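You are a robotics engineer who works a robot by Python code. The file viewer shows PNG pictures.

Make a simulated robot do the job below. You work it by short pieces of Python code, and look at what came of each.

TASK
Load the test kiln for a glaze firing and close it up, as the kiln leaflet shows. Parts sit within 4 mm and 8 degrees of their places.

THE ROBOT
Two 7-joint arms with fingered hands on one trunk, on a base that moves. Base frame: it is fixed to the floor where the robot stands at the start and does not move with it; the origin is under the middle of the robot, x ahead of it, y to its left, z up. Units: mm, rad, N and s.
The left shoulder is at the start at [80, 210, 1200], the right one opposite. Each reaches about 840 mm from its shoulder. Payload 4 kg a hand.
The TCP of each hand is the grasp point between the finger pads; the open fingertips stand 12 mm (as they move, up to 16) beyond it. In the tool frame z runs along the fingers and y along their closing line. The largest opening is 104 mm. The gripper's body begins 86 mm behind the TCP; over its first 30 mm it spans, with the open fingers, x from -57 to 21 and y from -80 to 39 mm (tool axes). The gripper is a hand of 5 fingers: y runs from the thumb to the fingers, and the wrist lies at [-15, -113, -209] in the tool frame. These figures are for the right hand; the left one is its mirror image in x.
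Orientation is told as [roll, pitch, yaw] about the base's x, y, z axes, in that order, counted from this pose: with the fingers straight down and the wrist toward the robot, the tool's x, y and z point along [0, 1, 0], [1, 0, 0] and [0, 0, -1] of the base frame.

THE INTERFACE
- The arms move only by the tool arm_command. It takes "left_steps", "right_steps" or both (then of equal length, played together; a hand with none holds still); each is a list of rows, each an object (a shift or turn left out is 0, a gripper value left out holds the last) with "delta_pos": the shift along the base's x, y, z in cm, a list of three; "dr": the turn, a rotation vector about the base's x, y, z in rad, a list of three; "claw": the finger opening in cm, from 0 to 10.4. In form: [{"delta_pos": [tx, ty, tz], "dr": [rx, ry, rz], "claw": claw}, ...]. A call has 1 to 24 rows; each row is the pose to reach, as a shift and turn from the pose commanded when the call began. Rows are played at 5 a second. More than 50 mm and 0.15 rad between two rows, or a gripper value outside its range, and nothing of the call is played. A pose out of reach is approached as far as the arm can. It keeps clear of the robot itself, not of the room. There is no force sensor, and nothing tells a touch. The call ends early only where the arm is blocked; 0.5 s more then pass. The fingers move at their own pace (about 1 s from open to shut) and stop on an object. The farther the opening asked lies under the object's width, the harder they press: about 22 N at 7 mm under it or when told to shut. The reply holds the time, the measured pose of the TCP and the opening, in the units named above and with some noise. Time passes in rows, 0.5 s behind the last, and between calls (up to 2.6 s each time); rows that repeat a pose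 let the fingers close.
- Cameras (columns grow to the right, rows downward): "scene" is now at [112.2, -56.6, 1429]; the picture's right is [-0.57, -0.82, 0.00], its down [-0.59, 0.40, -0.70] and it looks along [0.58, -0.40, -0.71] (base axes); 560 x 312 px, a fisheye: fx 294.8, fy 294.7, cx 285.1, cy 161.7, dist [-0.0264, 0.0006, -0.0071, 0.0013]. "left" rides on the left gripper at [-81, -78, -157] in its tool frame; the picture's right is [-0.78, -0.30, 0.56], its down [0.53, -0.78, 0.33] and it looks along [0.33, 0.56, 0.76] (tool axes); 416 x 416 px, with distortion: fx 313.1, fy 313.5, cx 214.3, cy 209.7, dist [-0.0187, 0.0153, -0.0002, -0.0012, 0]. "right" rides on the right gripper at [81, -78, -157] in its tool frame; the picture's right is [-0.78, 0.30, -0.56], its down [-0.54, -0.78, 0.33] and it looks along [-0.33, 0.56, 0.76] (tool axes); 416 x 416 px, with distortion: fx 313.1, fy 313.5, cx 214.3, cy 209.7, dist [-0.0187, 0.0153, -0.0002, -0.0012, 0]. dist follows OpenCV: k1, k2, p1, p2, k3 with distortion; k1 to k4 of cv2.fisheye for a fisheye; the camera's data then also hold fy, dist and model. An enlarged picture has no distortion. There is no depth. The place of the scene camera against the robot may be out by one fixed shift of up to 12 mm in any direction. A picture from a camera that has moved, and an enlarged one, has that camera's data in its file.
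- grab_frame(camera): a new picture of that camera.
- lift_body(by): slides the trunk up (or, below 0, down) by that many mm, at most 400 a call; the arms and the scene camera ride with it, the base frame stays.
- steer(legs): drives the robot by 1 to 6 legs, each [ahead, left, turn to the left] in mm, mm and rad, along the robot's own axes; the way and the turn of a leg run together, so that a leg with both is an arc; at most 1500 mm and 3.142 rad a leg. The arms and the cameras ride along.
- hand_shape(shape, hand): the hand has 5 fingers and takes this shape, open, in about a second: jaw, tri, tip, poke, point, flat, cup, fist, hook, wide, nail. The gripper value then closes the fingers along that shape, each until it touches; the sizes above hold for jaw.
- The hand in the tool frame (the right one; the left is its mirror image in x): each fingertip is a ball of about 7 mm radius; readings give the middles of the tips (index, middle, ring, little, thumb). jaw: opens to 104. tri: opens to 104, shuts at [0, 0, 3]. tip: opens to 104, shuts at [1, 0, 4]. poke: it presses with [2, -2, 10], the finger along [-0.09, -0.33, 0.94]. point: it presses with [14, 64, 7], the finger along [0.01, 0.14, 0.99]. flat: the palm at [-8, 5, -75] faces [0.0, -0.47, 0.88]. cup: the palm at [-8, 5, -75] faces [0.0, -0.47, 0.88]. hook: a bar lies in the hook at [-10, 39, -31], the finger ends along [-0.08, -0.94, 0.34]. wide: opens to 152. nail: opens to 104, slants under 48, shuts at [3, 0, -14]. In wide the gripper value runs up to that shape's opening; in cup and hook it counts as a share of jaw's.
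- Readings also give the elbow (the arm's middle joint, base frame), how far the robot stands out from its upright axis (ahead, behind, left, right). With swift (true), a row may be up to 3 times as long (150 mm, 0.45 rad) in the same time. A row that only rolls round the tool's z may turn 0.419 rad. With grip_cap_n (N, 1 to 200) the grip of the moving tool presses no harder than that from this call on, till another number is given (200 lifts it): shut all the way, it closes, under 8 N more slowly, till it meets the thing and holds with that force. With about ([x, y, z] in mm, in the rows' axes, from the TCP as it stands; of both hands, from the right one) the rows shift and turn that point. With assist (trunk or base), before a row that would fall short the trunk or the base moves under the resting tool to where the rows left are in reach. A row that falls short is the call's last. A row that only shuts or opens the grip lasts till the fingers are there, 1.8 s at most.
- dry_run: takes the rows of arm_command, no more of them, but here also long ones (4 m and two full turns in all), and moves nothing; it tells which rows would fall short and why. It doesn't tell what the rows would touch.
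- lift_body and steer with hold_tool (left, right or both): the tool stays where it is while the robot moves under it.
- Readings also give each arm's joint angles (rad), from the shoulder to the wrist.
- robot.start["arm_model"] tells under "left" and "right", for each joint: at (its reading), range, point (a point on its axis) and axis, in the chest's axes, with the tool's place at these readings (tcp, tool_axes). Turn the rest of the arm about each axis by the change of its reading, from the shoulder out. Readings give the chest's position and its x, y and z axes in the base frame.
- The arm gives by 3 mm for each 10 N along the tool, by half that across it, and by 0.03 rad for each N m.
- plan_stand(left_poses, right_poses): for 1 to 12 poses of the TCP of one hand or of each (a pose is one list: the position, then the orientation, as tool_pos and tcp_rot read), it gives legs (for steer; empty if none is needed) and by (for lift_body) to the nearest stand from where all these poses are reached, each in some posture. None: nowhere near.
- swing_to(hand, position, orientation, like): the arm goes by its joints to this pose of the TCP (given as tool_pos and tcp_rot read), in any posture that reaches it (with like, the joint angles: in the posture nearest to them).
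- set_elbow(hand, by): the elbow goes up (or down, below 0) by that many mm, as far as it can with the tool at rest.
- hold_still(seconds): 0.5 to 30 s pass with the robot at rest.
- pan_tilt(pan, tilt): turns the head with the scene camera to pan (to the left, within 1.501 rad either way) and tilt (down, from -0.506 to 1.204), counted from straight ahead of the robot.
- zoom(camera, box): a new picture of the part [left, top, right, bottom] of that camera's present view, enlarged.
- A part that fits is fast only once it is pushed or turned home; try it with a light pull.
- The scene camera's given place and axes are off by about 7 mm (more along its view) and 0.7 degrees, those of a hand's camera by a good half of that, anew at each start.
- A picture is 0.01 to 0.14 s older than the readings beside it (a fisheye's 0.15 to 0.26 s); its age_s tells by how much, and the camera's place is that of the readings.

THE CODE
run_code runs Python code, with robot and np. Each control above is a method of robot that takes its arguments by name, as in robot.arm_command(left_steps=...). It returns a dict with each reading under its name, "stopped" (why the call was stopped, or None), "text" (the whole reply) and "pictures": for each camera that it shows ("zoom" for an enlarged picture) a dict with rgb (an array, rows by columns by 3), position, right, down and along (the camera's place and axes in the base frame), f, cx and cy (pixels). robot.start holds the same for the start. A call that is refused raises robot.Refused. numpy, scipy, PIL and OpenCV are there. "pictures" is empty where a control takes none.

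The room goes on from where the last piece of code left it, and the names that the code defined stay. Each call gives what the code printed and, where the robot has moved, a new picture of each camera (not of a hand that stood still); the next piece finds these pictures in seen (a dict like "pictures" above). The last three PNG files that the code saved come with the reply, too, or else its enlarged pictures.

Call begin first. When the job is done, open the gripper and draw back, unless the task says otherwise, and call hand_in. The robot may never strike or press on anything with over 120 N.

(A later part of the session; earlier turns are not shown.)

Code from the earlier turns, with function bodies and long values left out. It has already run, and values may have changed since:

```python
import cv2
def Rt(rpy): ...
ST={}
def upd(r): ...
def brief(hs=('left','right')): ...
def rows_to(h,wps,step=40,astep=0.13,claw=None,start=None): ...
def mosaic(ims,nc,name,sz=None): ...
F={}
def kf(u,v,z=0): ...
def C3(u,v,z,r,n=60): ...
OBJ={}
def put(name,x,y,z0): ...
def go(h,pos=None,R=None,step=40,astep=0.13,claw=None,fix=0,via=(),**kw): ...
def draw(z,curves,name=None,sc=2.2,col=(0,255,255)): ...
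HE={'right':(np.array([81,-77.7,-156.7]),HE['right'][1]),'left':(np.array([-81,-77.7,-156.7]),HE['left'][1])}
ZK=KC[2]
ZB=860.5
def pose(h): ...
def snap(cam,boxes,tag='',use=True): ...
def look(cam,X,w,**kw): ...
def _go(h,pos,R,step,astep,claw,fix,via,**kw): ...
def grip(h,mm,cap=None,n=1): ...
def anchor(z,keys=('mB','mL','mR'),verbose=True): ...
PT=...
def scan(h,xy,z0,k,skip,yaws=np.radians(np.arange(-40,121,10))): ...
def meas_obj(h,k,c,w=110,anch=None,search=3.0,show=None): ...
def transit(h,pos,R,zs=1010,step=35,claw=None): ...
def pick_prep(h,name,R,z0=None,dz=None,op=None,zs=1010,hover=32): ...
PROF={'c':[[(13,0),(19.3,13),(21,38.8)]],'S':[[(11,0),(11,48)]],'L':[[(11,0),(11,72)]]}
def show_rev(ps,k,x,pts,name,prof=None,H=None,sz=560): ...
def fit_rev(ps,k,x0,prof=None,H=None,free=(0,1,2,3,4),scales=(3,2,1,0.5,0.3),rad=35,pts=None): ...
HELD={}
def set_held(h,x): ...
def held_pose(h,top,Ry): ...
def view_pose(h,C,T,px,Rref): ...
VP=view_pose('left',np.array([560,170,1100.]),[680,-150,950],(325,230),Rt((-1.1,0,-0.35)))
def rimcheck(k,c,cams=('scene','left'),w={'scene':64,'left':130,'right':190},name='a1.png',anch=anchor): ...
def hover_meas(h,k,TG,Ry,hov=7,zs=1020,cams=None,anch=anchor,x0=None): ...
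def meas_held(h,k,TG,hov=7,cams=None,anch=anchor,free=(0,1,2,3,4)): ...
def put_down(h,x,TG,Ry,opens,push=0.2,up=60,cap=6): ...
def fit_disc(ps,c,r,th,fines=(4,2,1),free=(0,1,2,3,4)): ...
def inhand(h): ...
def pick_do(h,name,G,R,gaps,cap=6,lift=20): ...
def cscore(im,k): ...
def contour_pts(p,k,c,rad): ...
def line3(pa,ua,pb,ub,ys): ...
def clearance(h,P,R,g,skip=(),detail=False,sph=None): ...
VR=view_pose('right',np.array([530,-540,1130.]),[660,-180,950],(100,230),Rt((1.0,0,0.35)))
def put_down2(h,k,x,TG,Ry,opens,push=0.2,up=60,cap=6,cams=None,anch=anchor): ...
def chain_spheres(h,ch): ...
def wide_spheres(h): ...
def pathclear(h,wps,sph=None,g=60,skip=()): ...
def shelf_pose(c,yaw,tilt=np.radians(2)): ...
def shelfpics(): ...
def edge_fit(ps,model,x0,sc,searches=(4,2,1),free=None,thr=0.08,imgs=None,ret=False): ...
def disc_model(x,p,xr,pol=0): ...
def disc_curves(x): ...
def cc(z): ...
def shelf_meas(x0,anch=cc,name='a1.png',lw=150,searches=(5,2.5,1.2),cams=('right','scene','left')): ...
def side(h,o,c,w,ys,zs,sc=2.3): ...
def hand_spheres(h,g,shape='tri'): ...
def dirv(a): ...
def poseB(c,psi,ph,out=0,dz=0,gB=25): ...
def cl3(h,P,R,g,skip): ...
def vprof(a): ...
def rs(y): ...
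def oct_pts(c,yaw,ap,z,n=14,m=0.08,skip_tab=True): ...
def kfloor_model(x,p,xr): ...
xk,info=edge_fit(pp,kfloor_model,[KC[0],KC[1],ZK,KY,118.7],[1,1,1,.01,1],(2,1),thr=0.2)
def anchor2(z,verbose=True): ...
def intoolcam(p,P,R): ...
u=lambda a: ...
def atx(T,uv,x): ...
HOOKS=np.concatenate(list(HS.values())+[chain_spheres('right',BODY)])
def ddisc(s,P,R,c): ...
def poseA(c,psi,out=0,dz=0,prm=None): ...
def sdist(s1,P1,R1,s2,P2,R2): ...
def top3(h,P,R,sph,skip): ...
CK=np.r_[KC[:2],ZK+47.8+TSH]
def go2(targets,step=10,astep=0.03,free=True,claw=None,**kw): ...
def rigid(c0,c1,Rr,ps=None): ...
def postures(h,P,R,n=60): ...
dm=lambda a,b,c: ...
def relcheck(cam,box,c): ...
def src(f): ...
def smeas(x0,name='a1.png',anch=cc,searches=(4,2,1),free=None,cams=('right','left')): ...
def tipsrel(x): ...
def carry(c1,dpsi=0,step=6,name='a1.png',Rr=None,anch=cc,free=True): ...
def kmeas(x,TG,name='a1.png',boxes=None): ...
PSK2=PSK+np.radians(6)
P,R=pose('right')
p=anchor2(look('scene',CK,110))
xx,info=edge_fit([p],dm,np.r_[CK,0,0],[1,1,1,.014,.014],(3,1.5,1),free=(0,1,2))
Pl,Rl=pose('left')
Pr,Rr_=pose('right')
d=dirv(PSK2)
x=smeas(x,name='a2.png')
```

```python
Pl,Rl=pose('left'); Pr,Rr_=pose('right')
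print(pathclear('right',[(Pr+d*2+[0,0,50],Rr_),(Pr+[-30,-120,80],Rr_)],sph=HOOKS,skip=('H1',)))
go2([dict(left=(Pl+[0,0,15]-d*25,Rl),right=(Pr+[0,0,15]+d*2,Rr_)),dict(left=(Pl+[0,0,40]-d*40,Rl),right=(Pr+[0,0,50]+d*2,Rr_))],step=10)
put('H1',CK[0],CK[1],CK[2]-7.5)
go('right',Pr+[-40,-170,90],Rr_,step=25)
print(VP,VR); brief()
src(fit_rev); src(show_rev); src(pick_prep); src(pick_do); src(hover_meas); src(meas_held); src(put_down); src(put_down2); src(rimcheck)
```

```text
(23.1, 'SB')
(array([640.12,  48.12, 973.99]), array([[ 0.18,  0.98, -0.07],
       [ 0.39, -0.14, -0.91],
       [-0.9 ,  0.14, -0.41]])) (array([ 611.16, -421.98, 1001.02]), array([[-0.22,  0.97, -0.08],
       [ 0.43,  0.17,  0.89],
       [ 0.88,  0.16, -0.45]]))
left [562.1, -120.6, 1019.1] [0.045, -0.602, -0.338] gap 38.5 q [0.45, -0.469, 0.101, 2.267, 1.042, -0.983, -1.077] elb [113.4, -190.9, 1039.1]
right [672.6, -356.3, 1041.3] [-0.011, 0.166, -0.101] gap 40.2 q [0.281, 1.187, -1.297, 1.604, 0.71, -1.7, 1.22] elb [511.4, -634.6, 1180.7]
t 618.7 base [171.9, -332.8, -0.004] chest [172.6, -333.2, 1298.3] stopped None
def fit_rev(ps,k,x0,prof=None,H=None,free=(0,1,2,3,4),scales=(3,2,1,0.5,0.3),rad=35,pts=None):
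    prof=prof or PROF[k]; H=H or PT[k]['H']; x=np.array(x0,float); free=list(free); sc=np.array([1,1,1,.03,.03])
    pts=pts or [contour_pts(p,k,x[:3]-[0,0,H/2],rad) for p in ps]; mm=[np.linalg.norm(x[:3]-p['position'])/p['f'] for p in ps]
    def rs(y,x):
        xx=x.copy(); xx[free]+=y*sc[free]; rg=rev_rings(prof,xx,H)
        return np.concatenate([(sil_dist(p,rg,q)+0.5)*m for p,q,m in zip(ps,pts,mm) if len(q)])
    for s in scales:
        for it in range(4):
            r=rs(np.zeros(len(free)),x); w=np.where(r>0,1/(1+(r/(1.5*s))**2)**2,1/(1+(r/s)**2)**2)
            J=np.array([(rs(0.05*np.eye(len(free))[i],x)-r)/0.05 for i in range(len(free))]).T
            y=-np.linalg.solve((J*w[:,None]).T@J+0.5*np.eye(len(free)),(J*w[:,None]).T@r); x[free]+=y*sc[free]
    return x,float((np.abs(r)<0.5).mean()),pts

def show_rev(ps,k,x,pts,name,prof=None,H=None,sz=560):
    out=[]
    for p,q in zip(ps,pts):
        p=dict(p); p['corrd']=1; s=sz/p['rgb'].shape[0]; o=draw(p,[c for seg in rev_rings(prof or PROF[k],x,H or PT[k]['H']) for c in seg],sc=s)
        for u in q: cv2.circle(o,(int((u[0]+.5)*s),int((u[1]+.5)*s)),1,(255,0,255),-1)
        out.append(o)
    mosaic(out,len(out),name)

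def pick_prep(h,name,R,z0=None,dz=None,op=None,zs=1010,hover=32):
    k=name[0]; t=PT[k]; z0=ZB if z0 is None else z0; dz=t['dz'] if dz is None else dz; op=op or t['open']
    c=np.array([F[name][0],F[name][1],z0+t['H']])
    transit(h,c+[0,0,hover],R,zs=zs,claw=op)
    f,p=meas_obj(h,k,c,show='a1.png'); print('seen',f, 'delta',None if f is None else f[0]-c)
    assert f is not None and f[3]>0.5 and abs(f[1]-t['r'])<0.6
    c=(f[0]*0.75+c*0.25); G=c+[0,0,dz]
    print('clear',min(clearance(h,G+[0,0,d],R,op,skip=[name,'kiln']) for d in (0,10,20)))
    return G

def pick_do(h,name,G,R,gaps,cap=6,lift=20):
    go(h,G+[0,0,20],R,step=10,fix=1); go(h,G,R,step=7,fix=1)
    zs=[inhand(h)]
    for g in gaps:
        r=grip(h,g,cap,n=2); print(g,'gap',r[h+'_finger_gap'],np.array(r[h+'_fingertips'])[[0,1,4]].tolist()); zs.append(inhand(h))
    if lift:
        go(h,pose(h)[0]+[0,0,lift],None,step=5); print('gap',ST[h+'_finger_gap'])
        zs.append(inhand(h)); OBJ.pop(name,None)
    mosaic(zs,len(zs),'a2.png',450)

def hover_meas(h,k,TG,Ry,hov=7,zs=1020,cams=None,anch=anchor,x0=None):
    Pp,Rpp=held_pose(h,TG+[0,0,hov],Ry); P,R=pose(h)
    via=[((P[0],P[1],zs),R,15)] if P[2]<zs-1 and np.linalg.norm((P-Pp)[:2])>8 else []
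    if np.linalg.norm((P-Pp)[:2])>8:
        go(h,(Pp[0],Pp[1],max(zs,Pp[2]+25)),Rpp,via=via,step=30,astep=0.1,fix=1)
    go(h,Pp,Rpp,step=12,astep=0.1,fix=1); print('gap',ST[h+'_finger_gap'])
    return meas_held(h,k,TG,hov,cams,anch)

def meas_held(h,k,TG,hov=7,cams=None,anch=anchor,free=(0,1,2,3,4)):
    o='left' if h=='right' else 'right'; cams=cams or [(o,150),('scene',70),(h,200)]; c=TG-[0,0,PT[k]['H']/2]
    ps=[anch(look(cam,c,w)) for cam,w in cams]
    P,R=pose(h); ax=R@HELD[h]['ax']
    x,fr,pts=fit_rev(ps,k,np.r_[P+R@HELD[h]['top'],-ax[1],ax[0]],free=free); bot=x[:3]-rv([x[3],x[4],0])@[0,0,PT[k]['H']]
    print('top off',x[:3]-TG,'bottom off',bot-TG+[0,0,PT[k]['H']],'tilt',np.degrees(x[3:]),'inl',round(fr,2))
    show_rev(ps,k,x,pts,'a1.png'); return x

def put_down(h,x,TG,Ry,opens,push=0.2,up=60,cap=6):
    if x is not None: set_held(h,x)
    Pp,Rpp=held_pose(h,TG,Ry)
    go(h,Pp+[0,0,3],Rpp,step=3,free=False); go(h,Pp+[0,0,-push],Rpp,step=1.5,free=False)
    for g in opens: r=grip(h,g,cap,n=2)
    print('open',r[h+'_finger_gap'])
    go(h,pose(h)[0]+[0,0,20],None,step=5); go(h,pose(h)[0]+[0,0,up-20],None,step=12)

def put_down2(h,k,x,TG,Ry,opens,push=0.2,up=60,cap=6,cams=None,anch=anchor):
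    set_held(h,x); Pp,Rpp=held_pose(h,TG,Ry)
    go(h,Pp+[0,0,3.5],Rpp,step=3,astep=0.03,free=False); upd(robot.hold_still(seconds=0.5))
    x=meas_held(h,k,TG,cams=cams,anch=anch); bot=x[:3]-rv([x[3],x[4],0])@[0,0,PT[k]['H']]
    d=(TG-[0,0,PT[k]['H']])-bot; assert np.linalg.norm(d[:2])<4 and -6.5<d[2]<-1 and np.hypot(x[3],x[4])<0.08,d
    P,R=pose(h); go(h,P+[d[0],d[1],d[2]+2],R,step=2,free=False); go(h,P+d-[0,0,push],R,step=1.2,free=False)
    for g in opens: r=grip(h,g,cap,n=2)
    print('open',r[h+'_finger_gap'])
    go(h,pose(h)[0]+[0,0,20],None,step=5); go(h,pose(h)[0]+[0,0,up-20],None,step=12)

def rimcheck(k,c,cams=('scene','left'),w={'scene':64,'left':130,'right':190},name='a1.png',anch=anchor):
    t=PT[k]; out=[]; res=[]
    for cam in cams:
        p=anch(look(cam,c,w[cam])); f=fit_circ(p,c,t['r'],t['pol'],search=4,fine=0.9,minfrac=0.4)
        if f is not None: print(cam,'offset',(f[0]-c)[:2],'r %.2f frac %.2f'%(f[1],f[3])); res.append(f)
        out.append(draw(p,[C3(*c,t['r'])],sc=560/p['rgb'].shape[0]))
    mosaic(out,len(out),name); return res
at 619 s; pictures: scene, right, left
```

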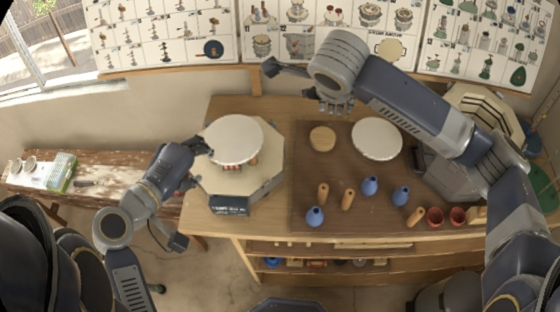

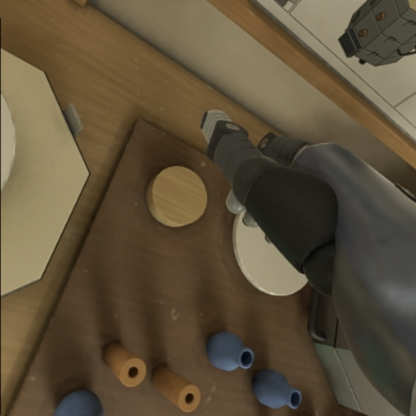

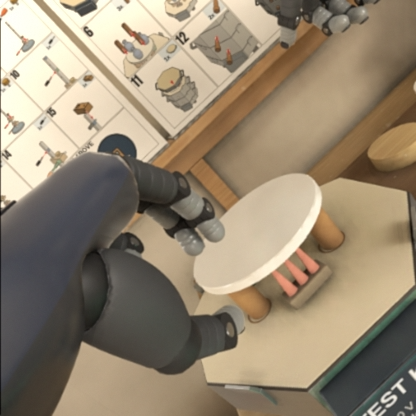

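```python
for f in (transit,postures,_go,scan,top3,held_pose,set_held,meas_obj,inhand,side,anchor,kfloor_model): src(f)
print(PT,PROF)
def dry(h,P,R):
    p0,Ra=pose(h); r=robot.dry_run(**{h+'_steps':rows_to(h,[(P,R)],60,0.25)[:24]}); print(r['text'][:600])
dry('left',*VP); dry('right',*VR)
```

```text
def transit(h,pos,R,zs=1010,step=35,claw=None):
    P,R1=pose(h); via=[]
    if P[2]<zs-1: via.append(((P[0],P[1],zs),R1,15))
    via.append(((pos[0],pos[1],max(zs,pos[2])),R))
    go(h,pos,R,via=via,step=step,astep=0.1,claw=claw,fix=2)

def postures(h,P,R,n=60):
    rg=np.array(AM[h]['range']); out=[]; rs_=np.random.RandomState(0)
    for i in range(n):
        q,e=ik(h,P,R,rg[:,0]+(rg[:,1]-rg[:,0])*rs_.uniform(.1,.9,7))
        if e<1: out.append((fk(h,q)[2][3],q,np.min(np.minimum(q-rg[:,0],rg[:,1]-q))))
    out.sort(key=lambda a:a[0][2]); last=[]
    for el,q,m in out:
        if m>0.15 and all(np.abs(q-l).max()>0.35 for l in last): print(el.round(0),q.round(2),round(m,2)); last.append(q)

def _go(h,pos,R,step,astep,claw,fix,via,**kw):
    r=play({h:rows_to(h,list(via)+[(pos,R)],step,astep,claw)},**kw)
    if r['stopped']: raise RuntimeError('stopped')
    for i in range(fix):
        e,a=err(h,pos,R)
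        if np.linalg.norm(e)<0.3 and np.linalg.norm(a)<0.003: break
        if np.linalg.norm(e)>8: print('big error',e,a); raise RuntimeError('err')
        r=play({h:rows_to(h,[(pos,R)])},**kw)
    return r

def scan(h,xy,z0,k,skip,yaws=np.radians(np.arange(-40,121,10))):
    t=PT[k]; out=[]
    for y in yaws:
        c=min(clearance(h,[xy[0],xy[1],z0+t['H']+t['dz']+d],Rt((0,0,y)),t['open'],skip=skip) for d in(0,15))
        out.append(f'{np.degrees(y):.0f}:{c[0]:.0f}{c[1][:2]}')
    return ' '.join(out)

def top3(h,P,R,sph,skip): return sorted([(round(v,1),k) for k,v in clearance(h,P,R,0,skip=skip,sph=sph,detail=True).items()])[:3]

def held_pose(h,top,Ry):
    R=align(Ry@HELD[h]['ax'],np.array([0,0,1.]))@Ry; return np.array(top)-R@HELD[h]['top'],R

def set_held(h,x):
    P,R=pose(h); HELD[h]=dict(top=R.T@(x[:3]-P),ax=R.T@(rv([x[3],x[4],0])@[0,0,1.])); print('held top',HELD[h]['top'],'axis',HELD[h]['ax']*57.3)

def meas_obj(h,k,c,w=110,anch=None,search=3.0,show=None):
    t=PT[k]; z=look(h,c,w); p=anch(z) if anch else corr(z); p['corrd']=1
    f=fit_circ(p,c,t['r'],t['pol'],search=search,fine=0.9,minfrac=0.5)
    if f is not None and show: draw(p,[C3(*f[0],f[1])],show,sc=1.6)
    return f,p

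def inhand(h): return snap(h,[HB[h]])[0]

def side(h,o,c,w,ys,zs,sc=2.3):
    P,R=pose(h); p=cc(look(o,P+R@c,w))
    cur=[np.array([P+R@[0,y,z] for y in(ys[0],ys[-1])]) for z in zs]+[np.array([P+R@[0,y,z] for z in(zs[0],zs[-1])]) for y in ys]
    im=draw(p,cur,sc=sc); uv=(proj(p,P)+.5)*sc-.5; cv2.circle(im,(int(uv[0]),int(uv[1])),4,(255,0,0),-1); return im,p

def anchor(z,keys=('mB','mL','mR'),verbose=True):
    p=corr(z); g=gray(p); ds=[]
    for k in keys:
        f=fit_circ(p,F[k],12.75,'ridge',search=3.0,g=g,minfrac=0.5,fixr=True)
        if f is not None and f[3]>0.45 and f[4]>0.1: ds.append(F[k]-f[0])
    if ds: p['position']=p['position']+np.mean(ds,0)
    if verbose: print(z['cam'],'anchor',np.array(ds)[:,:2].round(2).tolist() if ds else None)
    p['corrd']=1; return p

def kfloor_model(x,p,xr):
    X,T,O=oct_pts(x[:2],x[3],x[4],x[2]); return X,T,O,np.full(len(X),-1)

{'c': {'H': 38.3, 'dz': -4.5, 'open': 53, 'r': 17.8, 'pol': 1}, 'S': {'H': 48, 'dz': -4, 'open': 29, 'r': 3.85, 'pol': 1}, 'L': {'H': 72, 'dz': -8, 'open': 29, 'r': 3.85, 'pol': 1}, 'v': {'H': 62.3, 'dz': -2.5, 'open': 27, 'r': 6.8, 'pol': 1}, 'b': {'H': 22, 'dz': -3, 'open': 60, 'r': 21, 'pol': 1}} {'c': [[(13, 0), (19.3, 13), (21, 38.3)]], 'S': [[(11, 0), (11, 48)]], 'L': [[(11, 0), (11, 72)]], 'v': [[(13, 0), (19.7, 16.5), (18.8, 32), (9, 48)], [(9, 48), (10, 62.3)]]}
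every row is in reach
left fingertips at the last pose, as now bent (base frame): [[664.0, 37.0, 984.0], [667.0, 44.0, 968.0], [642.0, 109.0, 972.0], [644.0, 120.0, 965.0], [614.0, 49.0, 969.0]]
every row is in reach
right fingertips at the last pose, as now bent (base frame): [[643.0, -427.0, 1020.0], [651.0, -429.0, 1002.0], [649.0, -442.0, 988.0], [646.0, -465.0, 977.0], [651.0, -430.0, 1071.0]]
at 619 s; pictures: scene
```

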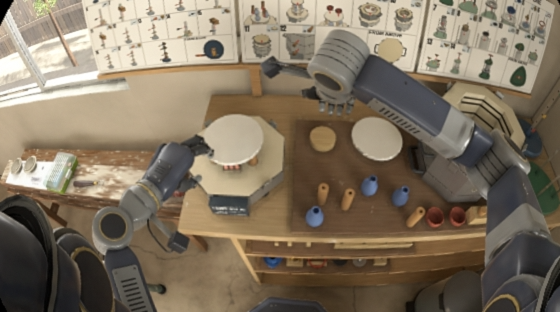

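```python
print('cam L',VP[0]+VP[1]@HE['left'][0],'cam R',VR[0]+VR[1]@HE['right'][0])
Pl,Rl=pose('left'); via=[(np.array([560,-20,1030.]),Rl)]
print(pathclear('left',via+[VP],g=40))
go('left',*VP,via=via,step=30,astep=0.1,fix=1)
upd(robot.hand_shape(shape='tri',hand='right')); grip('right',27,6)
print(pathclear('right',[(VR[0]+[0,0,40],VR[1]),VR],g=27))
brief()
```

```text
cam L [ 560.  170. 1100.] cam R [ 530. -540. 1130.]
(52.4, 'H1')
(52.9, 'v2')
left [640.2, 47.8, 973.8] [-1.149, -0.142, -0.14] gap 38.5 q [0.757, 0.738, 0.41, 0.696, 0.96, -1.944, -0.672] elb [390.0, 1.3, 1066.2]
right [672.4, -355.5, 1041.5] [-0.013, 0.166, -0.101] gap 28.3 q [0.279, 1.187, -1.297, 1.607, 0.709, -1.703, 1.222] elb [511.4, -634.6, 1180.7]
t 626.2 base [171.9, -332.8, -0.004] chest [173.1, -331.0, 1298.0] stopped None
at 626 s; pictures: scene, right, left
```

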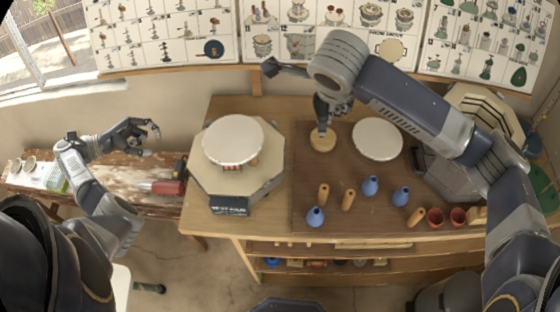

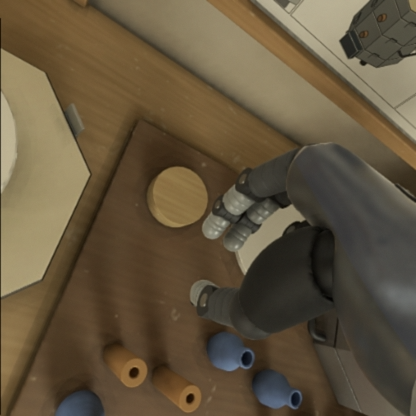

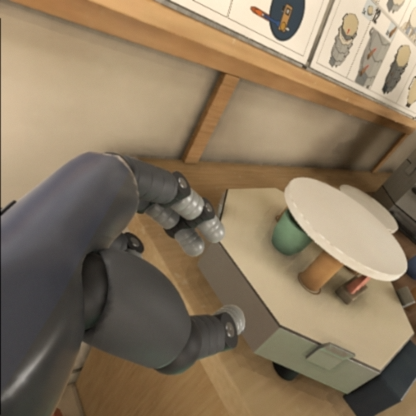

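```python
go('right',*VR,via=[(VR[0]+[0,0,45],VR[1])],step=30,astep=0.1,fix=1)
pl=anchor2(look('left',CK-[0,0,25],220)); pr=anchor2(look('right',CK-[0,0,25],220)); psn=anchor2(look('scene',CK-[0,0,25],125))
xx,info=edge_fit([pl,pr,psn],dm,np.r_[CK+[0,0,1.5],0,0],[1,1,1,.014,.014],(3,1.5,1)); print(xx[:3]-CK,np.degrees(xx[3:]),info)
def contents():
    cur=[]
    for (u,v) in ((0,53),(45.9,-26.5),(-45.9,-26.5)):
        c_=kf(u,v,0); cur+=[C3(c_[0],c_[1],ZK,11),C3(c_[0],c_[1],ZK+48,11)]
    for u in (-39,39):
        c_=kf(u,22.5,0); cur+=[C3(c_[0],c_[1],ZK+z,r) for r,z in PROF['c'][0]]
    return cur
mosaic([draw(p,disc_curves(xx)+contents(),sc=900/p['rgb'].shape[0]) for p in (pl,pr)],2,'a1.png'); draw(psn,disc_curves(xx)+contents(),'a2.png',sc=1.6); brief()
```

```text
left anchor2 [0.02 0.49] (39, 44)
right anchor2 [ 0.17 -0.17] (45, 58)
scene anchor2 [0.41 0.14] (57, 74)
[ 0.21 -1.21  1.2 ] [ 0.08 -0.28] (279, 335, [127, 69, 139])
left [640.1, 47.4, 974.0] [-1.147, -0.142, -0.14] gap 38.5 q [0.756, 0.738, 0.412, 0.698, 0.96, -1.944, -0.668] elb [391.4, 0.4, 1065.6]
right [611.2, -424.1, 999.7] [1.094, -0.161, 0.175] gap 27.3 q [1.637, 0.346, -1.602, 1.693, 1.546, -1.054, -0.148] elb [221.4, -641.0, 1014.9]
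t 630.1 base [171.9, -332.8, -0.004] chest [170.6, -331.7, 1295.9] stopped None
at 630 s; pictures: scene, right, a1.png, a2.png
```

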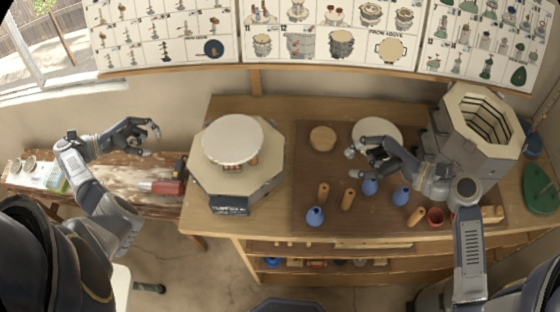

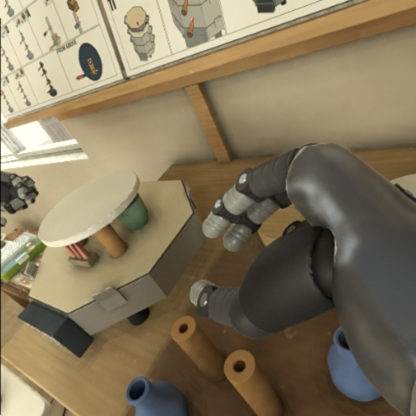

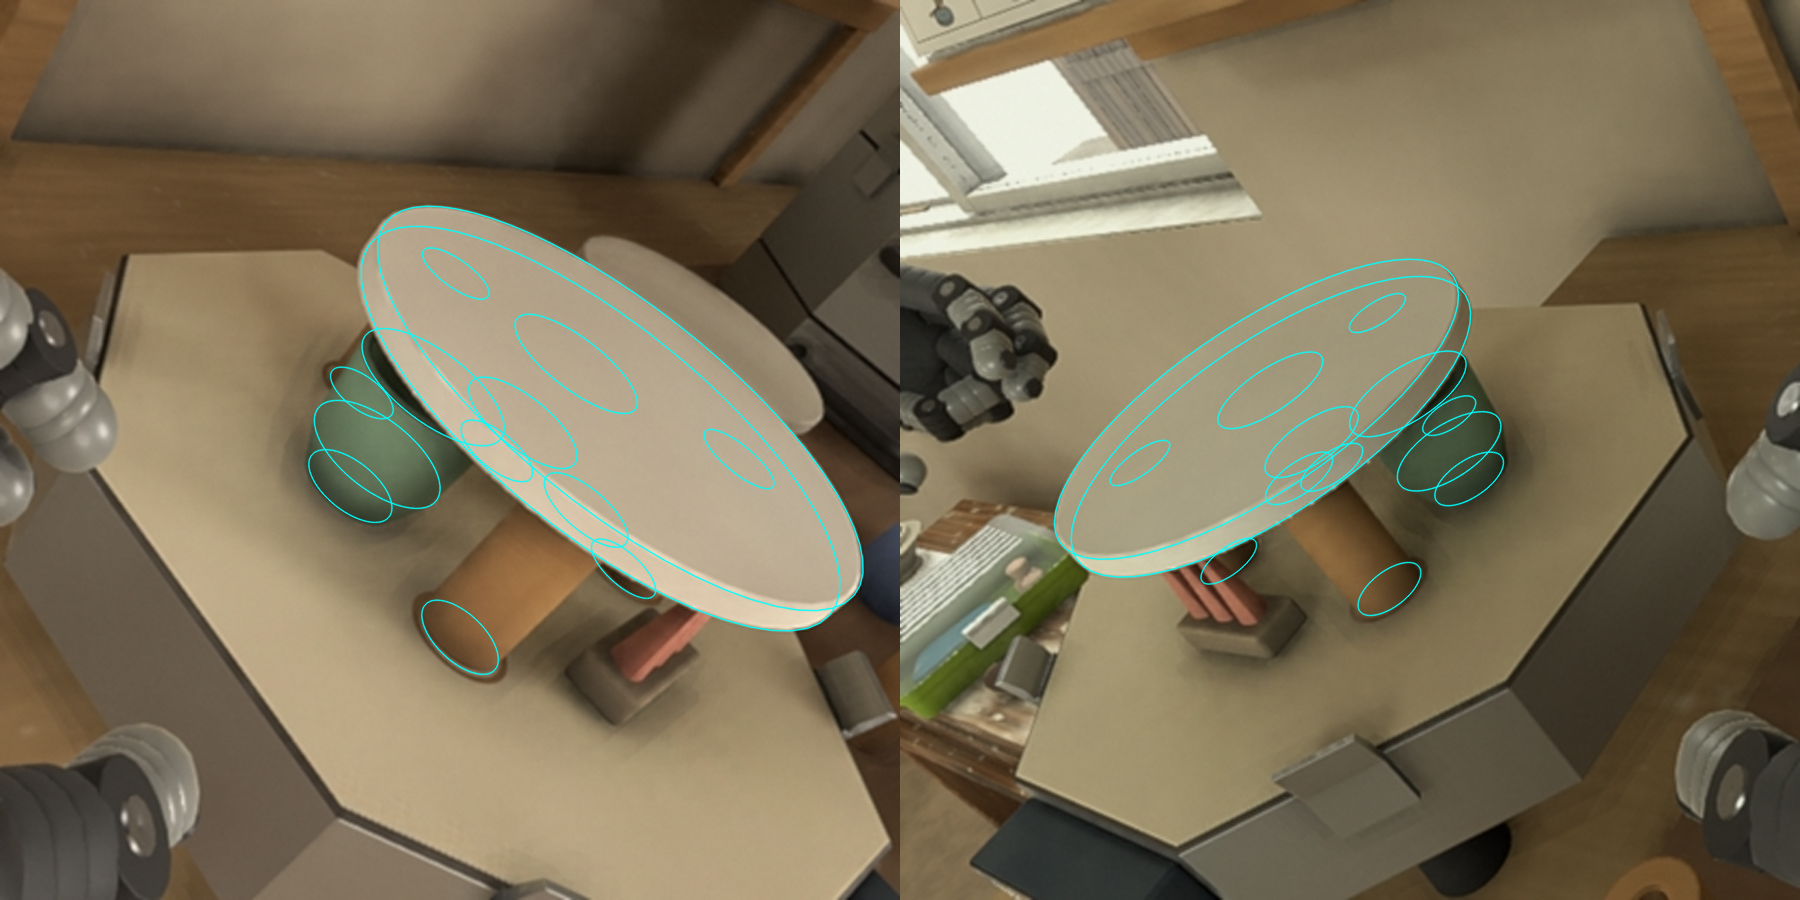

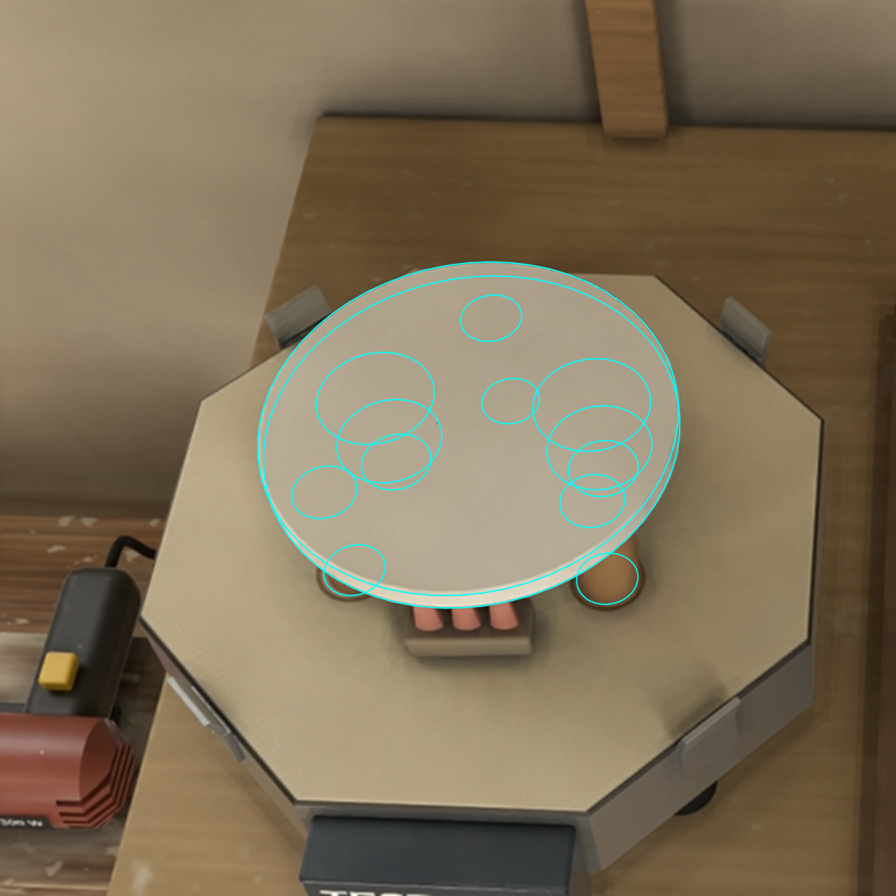

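```python
SH1=xx[:3].copy(); ZS1=975.6
Pv,Rv=view_pose('left',np.array([665,165,1065.]),CK-[0,0,25],(330,225),VP[1]); print(Pv,pathclear('left',[(Pv,Rv)],g=40)); dry('left',Pv,Rv)
```

```text
[692.49  18.94 942.26] (34.2, 'kiln')
left hand would fall short: row 2 (row 2: joint 4 at its end (1 is at the shoulder); short by 29.0 mm and 0.14 rad; the last pose is in reach with the trunk moved by -100.0 mm; with assist the robot looks for a place from which the rows are in reach)
left fingertips at the last pose, as now bent (base frame): [[712.0, 3.0, 953.0], [716.0, 8.0, 936.0], [710.0, 77.0, 938.0], [714.0, 87.0, 930.0], [666.0, 28.0, 942.0]]
at 630 s; pictures: scene
```

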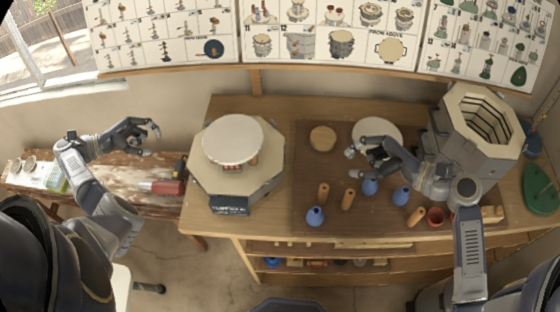

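```python
def reach(h,wps):
    r=robot.dry_run(**{h+'_steps':rows_to(h,wps,60,0.25)[:24]}); return 'every row is in reach' in r['text']
for C_ in ([640,130,1085],[625,135,1085],[615,130,1085]):
    Pv,Rv=view_pose('left',np.array(C_,float),CK-[0,0,25],(310,215),VP[1]); ok=reach('left',[(Pv,Rv)]); pc=pathclear('left',[(Pv,Rv)],g=40); print(C_,Pv,ok,pc)
    if ok and pc[0]>15: break
if ok and pc[0]>15:
    go('left',Pv,Rv,step=20,astep=0.08,fix=1)
    pl=anchor2(look('left',CK-[0,0,25],220)); mosaic([draw(pl,disc_curves(xx)+contents(),sc=900/pl['rgb'].shape[0]),cv2.resize(pl['rgb'],(900,900),interpolation=cv2.INTER_CUBIC)],2,'a1.png')
```

```text
[640, 130, 1085] [669.84  -5.78 951.48] True (17.6, 'kiln')
left anchor2 [0.76 1.13] (31, 31)
at 632 s; pictures: scene, left, a1.png
```

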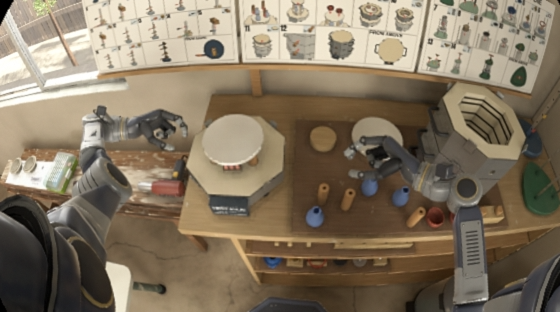

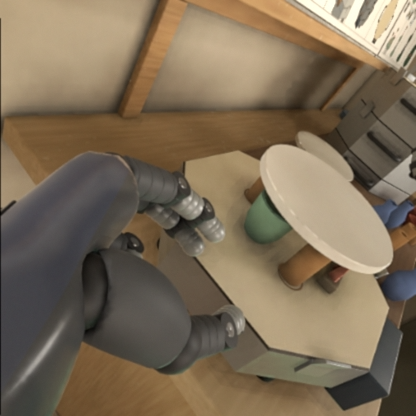

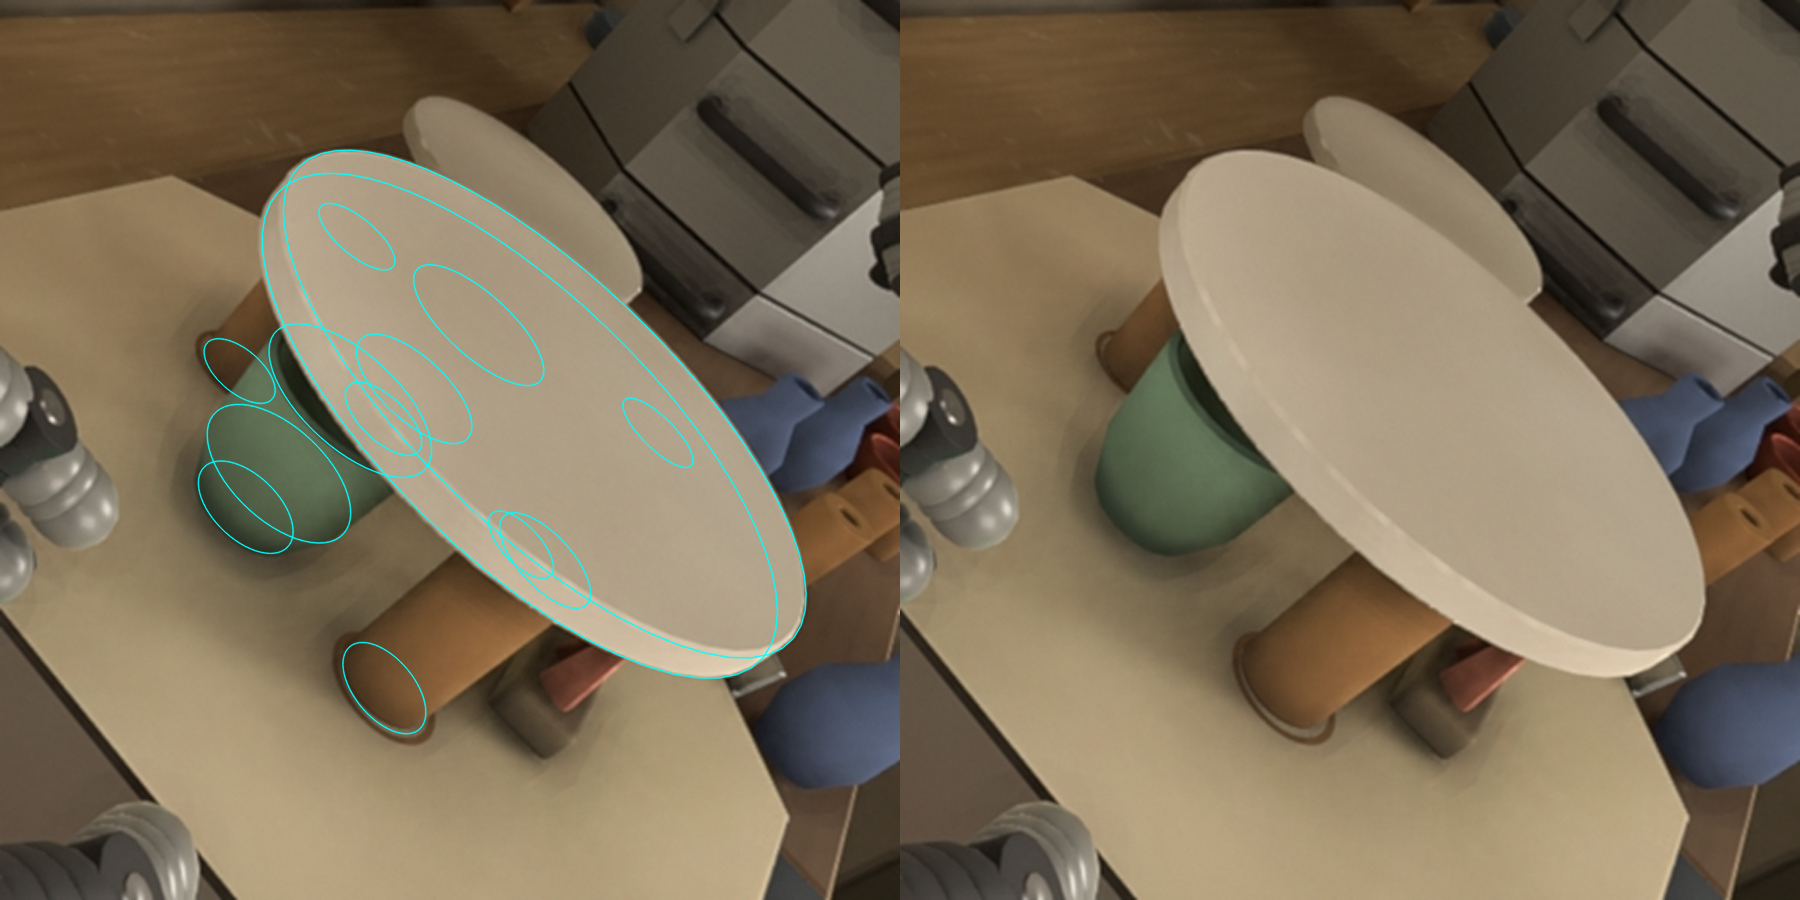

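```python
VP2=view_pose('left',np.array([560,165,1135.]),CK+[0,0,5],(335,225),VP[1]); print(VP2[0],reach('left',[VP2]),pathclear('left',[VP2],g=40))
go('left',*VP2,step=25,astep=0.08,fix=1)
SH1=np.array([671.6,-154.5,975.7]); put('H1',SH1[0],SH1[1],SH1[2]-8); OFF=np.array([0.1,-0.6,0])
for n in ('v1','v2','v3'): print(n,scan('right',F[n],ZB,'v',[n]))
TV={'vL':kf(-39,22.5,0),'vR':kf(39,22.5,0),'vF':kf(0,-45,0)}
for k in TV: TV[k]=np.r_[TV[k][:2]+OFF[:2],ZS1+62.3]; print(k,TV[k])
for k in ('vL','vR','vF'):
    print(k,scan('right',TV[k],ZS1,'v',[k])); put(k,*TV[k][:2],ZS1)
TL={'LB':kf(0,53,0),'LL':kf(-45.9,-26.5,0),'LR':kf(45.9,-26.5,0)}
for k in TL: TL[k]=np.r_[TL[k][:2]+OFF[:2],ZS1+72]
for k in ('LB','LL','LR'):
    print(k,scan('right',TL[k],ZS1,'L',[k])); put(k,*TL[k][:2],ZS1)
for k in list(TV)+list(TL): OBJ.pop(k)
for n in ('L1','L2','L3'): print(n,scan('right',F[n],ZB,'L',[n,'v1','v2','v3']))
```

```text
[ 636.68   48.18 1002.23] True (26.1, 'kiln')
note left reading off by [-2.98  1.02  2.07] [ 0.19 -1.12  3.96]
v1 -40:4L1 -30:3L1 -20:3L1 -10:-1L1 0:-2L1 10:-0L1 20:3L1 30:9L1 40:13L1 50:14L1 60:17L1 70:19L1 80:21L1 90:21L1 100:23L1 110:24L1 120:18L1
v2 -40:20L2 -30:23L2 -20:27L2 -10:32L2 0:37L2 10:43L2 20:48v3 30:45v3 40:40v3 50:36v3 60:34v3 70:32v3 80:25ri 90:18ri 100:14ri 110:14ri 120:19ri
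v3 -40:30L3 -30:33L3 -20:29L3 -10:24L3 0:19L3 10:15L3 20:12L3 30:12L3 40:13L3 50:16L3 60:21L3 70:10ri 80:-1ri 90:-8ri 100:-12ri 110:-14ri 120:-14ri
vL [ 691.54 -113.58 1037.9 ]
vR [ 696.42 -191.43 1037.9 ]
vF [ 626.61 -156.73 1037.9 ]
vL -40:48H1 -30:48H1 -20:48H1 -10:48H1 0:48H1 10:48H1 20:48H1 30:48H1 40:48H1 50:48H1 60:48H1 70:48H1 80:48H1 90:48H1 100:48H1 110:48H1 120:41le
vR -40:41vL -30:44vL -20:47vL -10:48H1 0:48H1 10:45vL 20:42vL 30:39vL 40:36vL 50:34vL 60:32vL 70:30vL 80:30vL 90:27vL 100:24vL 110:24vL 120:25vL
vF -40:30vR -30:27vR -20:24vR -10:24vR 0:25vR 10:29vR 20:30vL 30:27vL 40:24vL 50:24vL 60:25vL 70:29vL 80:33vL 90:35vL 100:34vL 110:35vL 120:35vR
LB -40:6vL -30:8vL -20:11vL -10:15vL 0:19vL 10:18vR 20:14vR 30:10vR 40:7vR 50:5vR 60:5vR 70:7vR 80:10vR 90:10vL 100:6vL 110:5vL 120:5vL
LL -40:8vL -30:5vL -20:5vL -10:6vL 0:3vL 10:2vL 20:2vL 30:5vL 40:9vL 50:9vF 60:6vF 70:5vF 80:6vF 90:8vF 100:11vF 110:15vF 120:19vF
LR -40:10vF -30:10vR -20:6vR -10:5vR 0:5vR 10:5vR 20:2vR 30:2vR 40:3vR 50:6vR 60:10vR 70:11vF 80:8vF 90:5vF 100:5vF 110:6vF 120:3vF
L1 -40:19L2 -30:21L2 -20:24L2 -10:26L2 0:28L2 10:28L2 20:30L2 30:27L2 40:21L2 50:16L2 60:12L2 70:8L2 80:7L2 90:7L2 100:10L2 110:14L2 120:19L2
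L2 -40:30L1 -30:35L1 -20:40L1 -10:37L1 0:33L1 10:29L1 20:24L1 30:19L1 40:15L1 50:11L1 60:9L1 70:9L1 80:8L1 90:4L1 100:4L1 110:6L1 120:10L1
L3 -40:33b1 -30:34b1 -20:36b1 -10:38b1 0:40b1 10:43b1 20:46b1 30:44b1 40:41b1 50:39b1 60:37b1 70:36b1 80:31ri 90:17ri 100:6ri 110:-0ri 120:-4ri
at 634 s; pictures: scene, left
```

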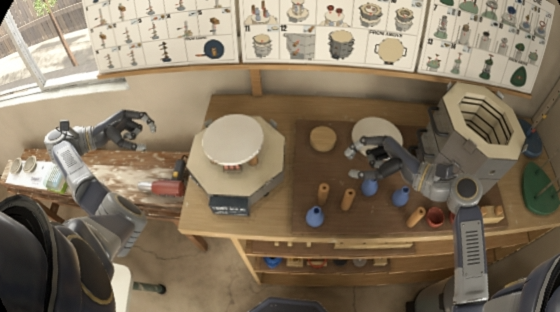

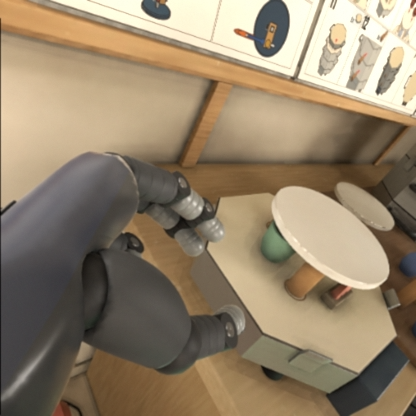

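```python
R30=Rt((0,0,np.radians(30)))
print(pathclear('right',[(pose('right')[0]+[0,0,30],pose('right')[1]),(np.r_[F['v2'][:2],1030],R30)],g=27))
G=pick_prep('right','v2',R30,zs=1030); print(G); brief(('right',))
```

```text
(60.2, 'v2')
seen (array([ 625.63, -487.81,  922.8 ]), np.float64(6.940955260237941), 0.03089460841728808, 1.0, 0.3522930927201524) delta [-0.29  0.12  0.  ]
clear (44.9, 'v3')
[ 625.71 -487.84  920.3 ]
right [625.4, -487.2, 955.2] [-0.007, 0.005, 0.521] gap 27.3 q [1.168, 0.869, -1.649, 1.916, 0.744, -1.105, 0.218] elb [318.0, -763.5, 1105.2]
t 638.3 base [171.9, -332.8, -0.004] chest [173.3, -332.8, 1298.4] stopped None
at 638 s; pictures: scene, right, a1.png
```

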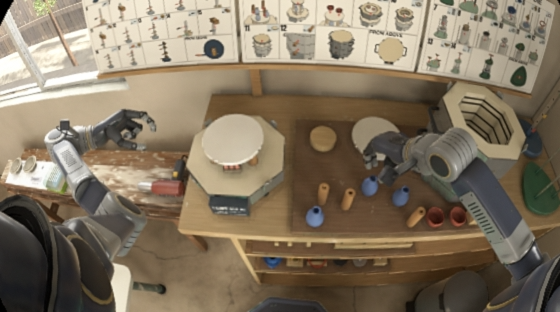

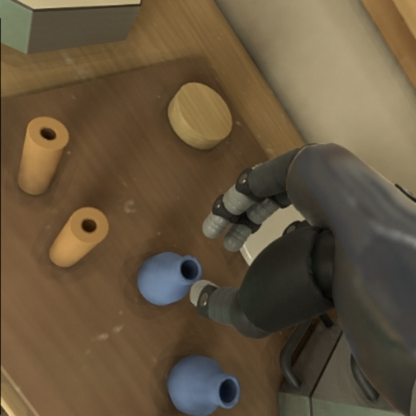

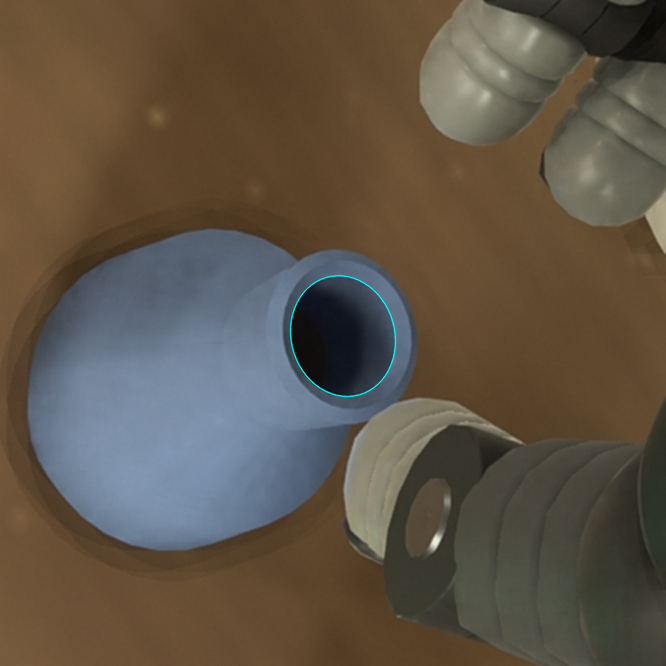

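```python
Gv=G+R30@[0,-0.8,0]+[0,0,-0.7]
pick_do('right','v2',Gv,R30,[18,14,10.5],lift=20)
HELD['right']=dict(top=R30.T@(G+[0,0,2.5]-Gv),ax=R30.T@np.array([0,0,1.])); print(HELD)
```

```text
18 gap 18.1 [[8.9, 15.0, 4.7], [-9.4, 16.6, 4.5], [0.3, -16.4, 2.4]]
14 gap 16.5 [[9.0, 14.9, 3.0], [-9.6, 15.5, 4.1], [-0.1, -12.8, 1.8]]
10.5 gap 14.1 [[8.2, 15.1, 3.9], [-8.8, 14.1, 3.5], [1.4, -13.5, 3.6]]
gap 14.1
{'right': {'top': array([-0. ,  0.8, -3.2]), 'ax': array([ 0.,  0., -1.])}, 'left': {'top': array([ 2.24,  2.62, -6.58]), 'ax': array([-0.  ,  0.06, -1.  ])}}
at 646 s; pictures: scene, right
```

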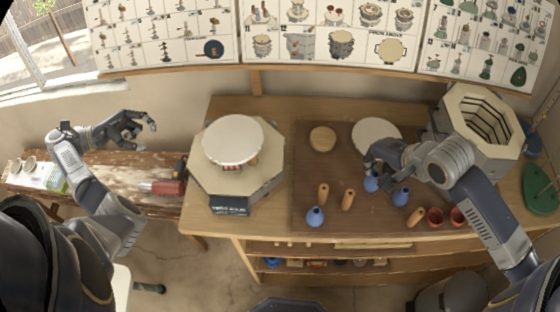

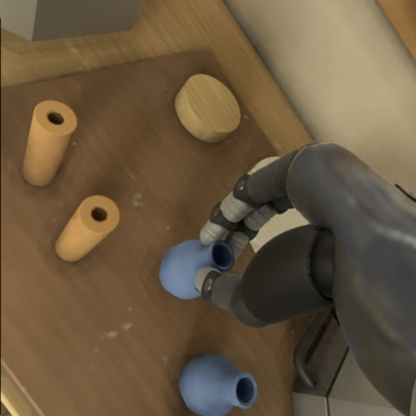

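```python
def mk_anchor3(S):
    def anchor3(z,verbose=True):
        p=cc(z); x,info=edge_fit([p],dm,np.r_[S,0,0],[1,1,1,.014,.014],(3,1.5,0.8),free=(0,1))
        d=np.r_[S[:2]-x[:2],0]
        if info[0]>=25 and np.linalg.norm(d)<4: p['position']=p['position']+d
        if verbose: print(z['cam'],'anchor3',d[:2],info[:2])
        return p
    return anchor3
anchor3=mk_anchor3(SH1)
R20=Rt((0,0,np.radians(20)))
CAMS=[('left',170),('scene',90),('right',260)]
x=hover_meas('right','v',TV['vL'],R20,zs=1070,cams=CAMS,anch=anchor3); brief(('right',))
```

```text
gap 14.2
left anchor3 [-0.19  1.33] (99, 103)
scene anchor3 [0.45 0.21] (99, 102)
right anchor3 [-1.32  2.48] (55, 63)
top off [1.22 2.86 6.13] bottom off [-0.53  0.68  6.19] tilt [-2.01  1.61] inl 0.7
right [690.1, -113.8, 1041.0] [0.003, -0.002, 0.345] gap 14.2 q [-0.356, 1.304, -1.269, 1.018, 0.646, -1.307, 1.011] elb [525.2, -457.5, 1213.7]
t 652.7 base [171.9, -332.8, -0.004] chest [173.2, -331.3, 1296.5] stopped None
at 653 s; pictures: scene, right, a1.png
```

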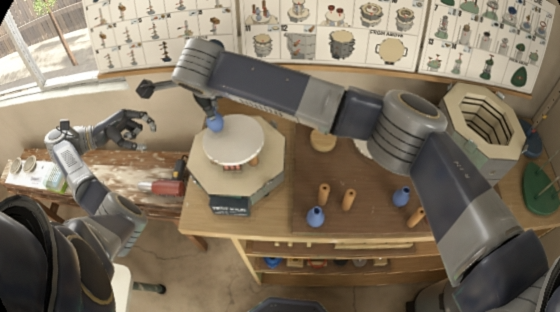

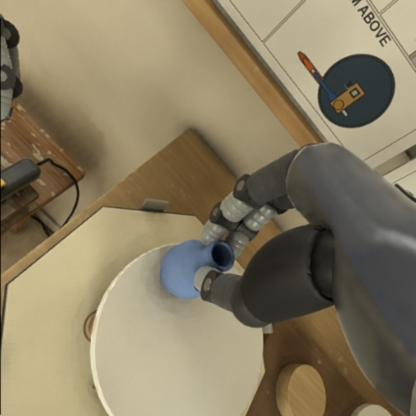

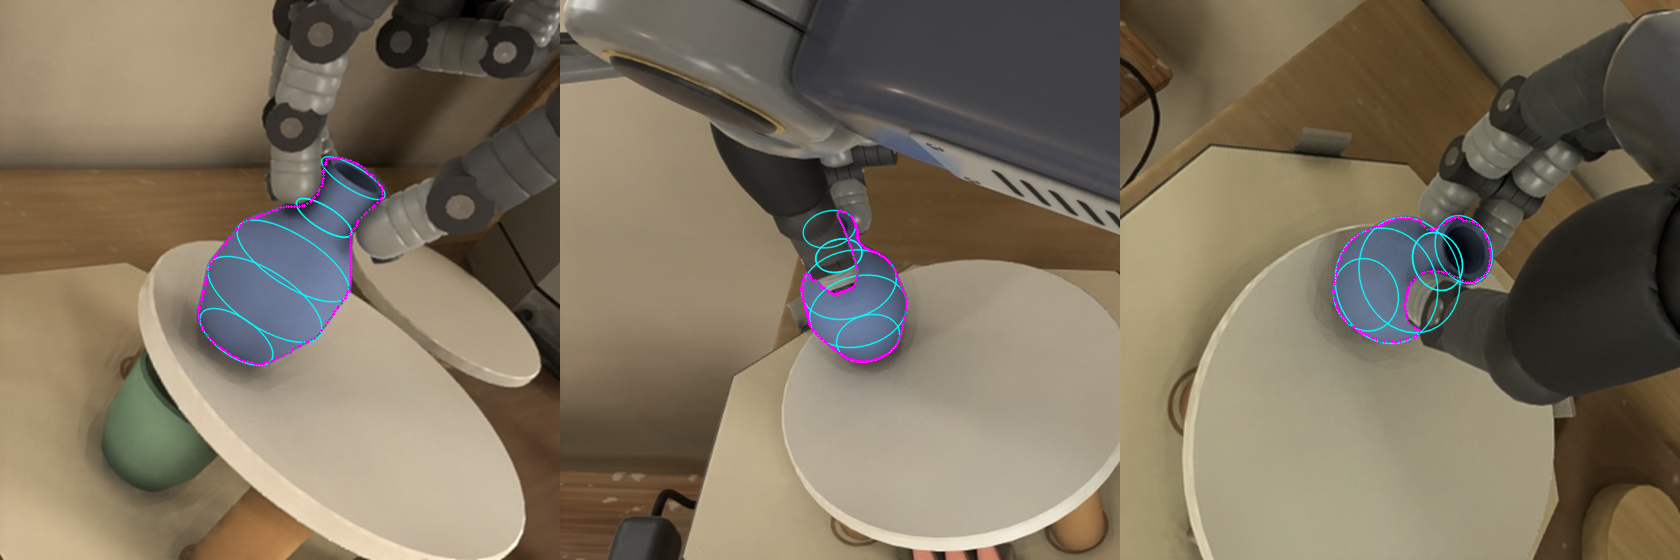

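```python
put_down2('right','v',x,TV['vL'],R20,[19,27],up=45,cams=CAMS,anch=anchor3)
def standcheck(k,TG,cams=CAMS,anch=anchor3,name='a2.png'):
    c=TG-[0,0,PT[k]['H']/2]; ps=[anch(look(cam,c,w)) for cam,w in cams]
    x,fr,pts=fit_rev(ps,k,np.r_[TG,0,0],free=(0,1,2)); print('stands off by',x[:3]-TG,'inl',round(fr,2)); show_rev(ps,k,x,pts,name); return x
xs=standcheck('v',TV['vL']); put('vL',xs[0],xs[1],ZS1)
```

```text
held top [ 1.92  3.11 -2.31] axis [  1.39   2.2  -57.24]
left anchor3 [-0.15  1.25] (103, 105)
scene anchor3 [0.23 0.19] (99, 102)
right anchor3 [-0.56  1.9 ] (65, 65)
top off [ 0.81 -0.28  4.52] bottom off [-0.5   0.81  4.55] tilt [1.  1.2] inl 0.64
open 27.2
left anchor3 [-0.22  1.28] (104, 106)
scene anchor3 [0.24 0.18] (99, 99)
right anchor3 [0.54 0.89] (77, 87)
stands off by [ 0.99 -1.77  0.49] inl 0.86
at 660 s; pictures: scene, right, a1.png, a2.png
```

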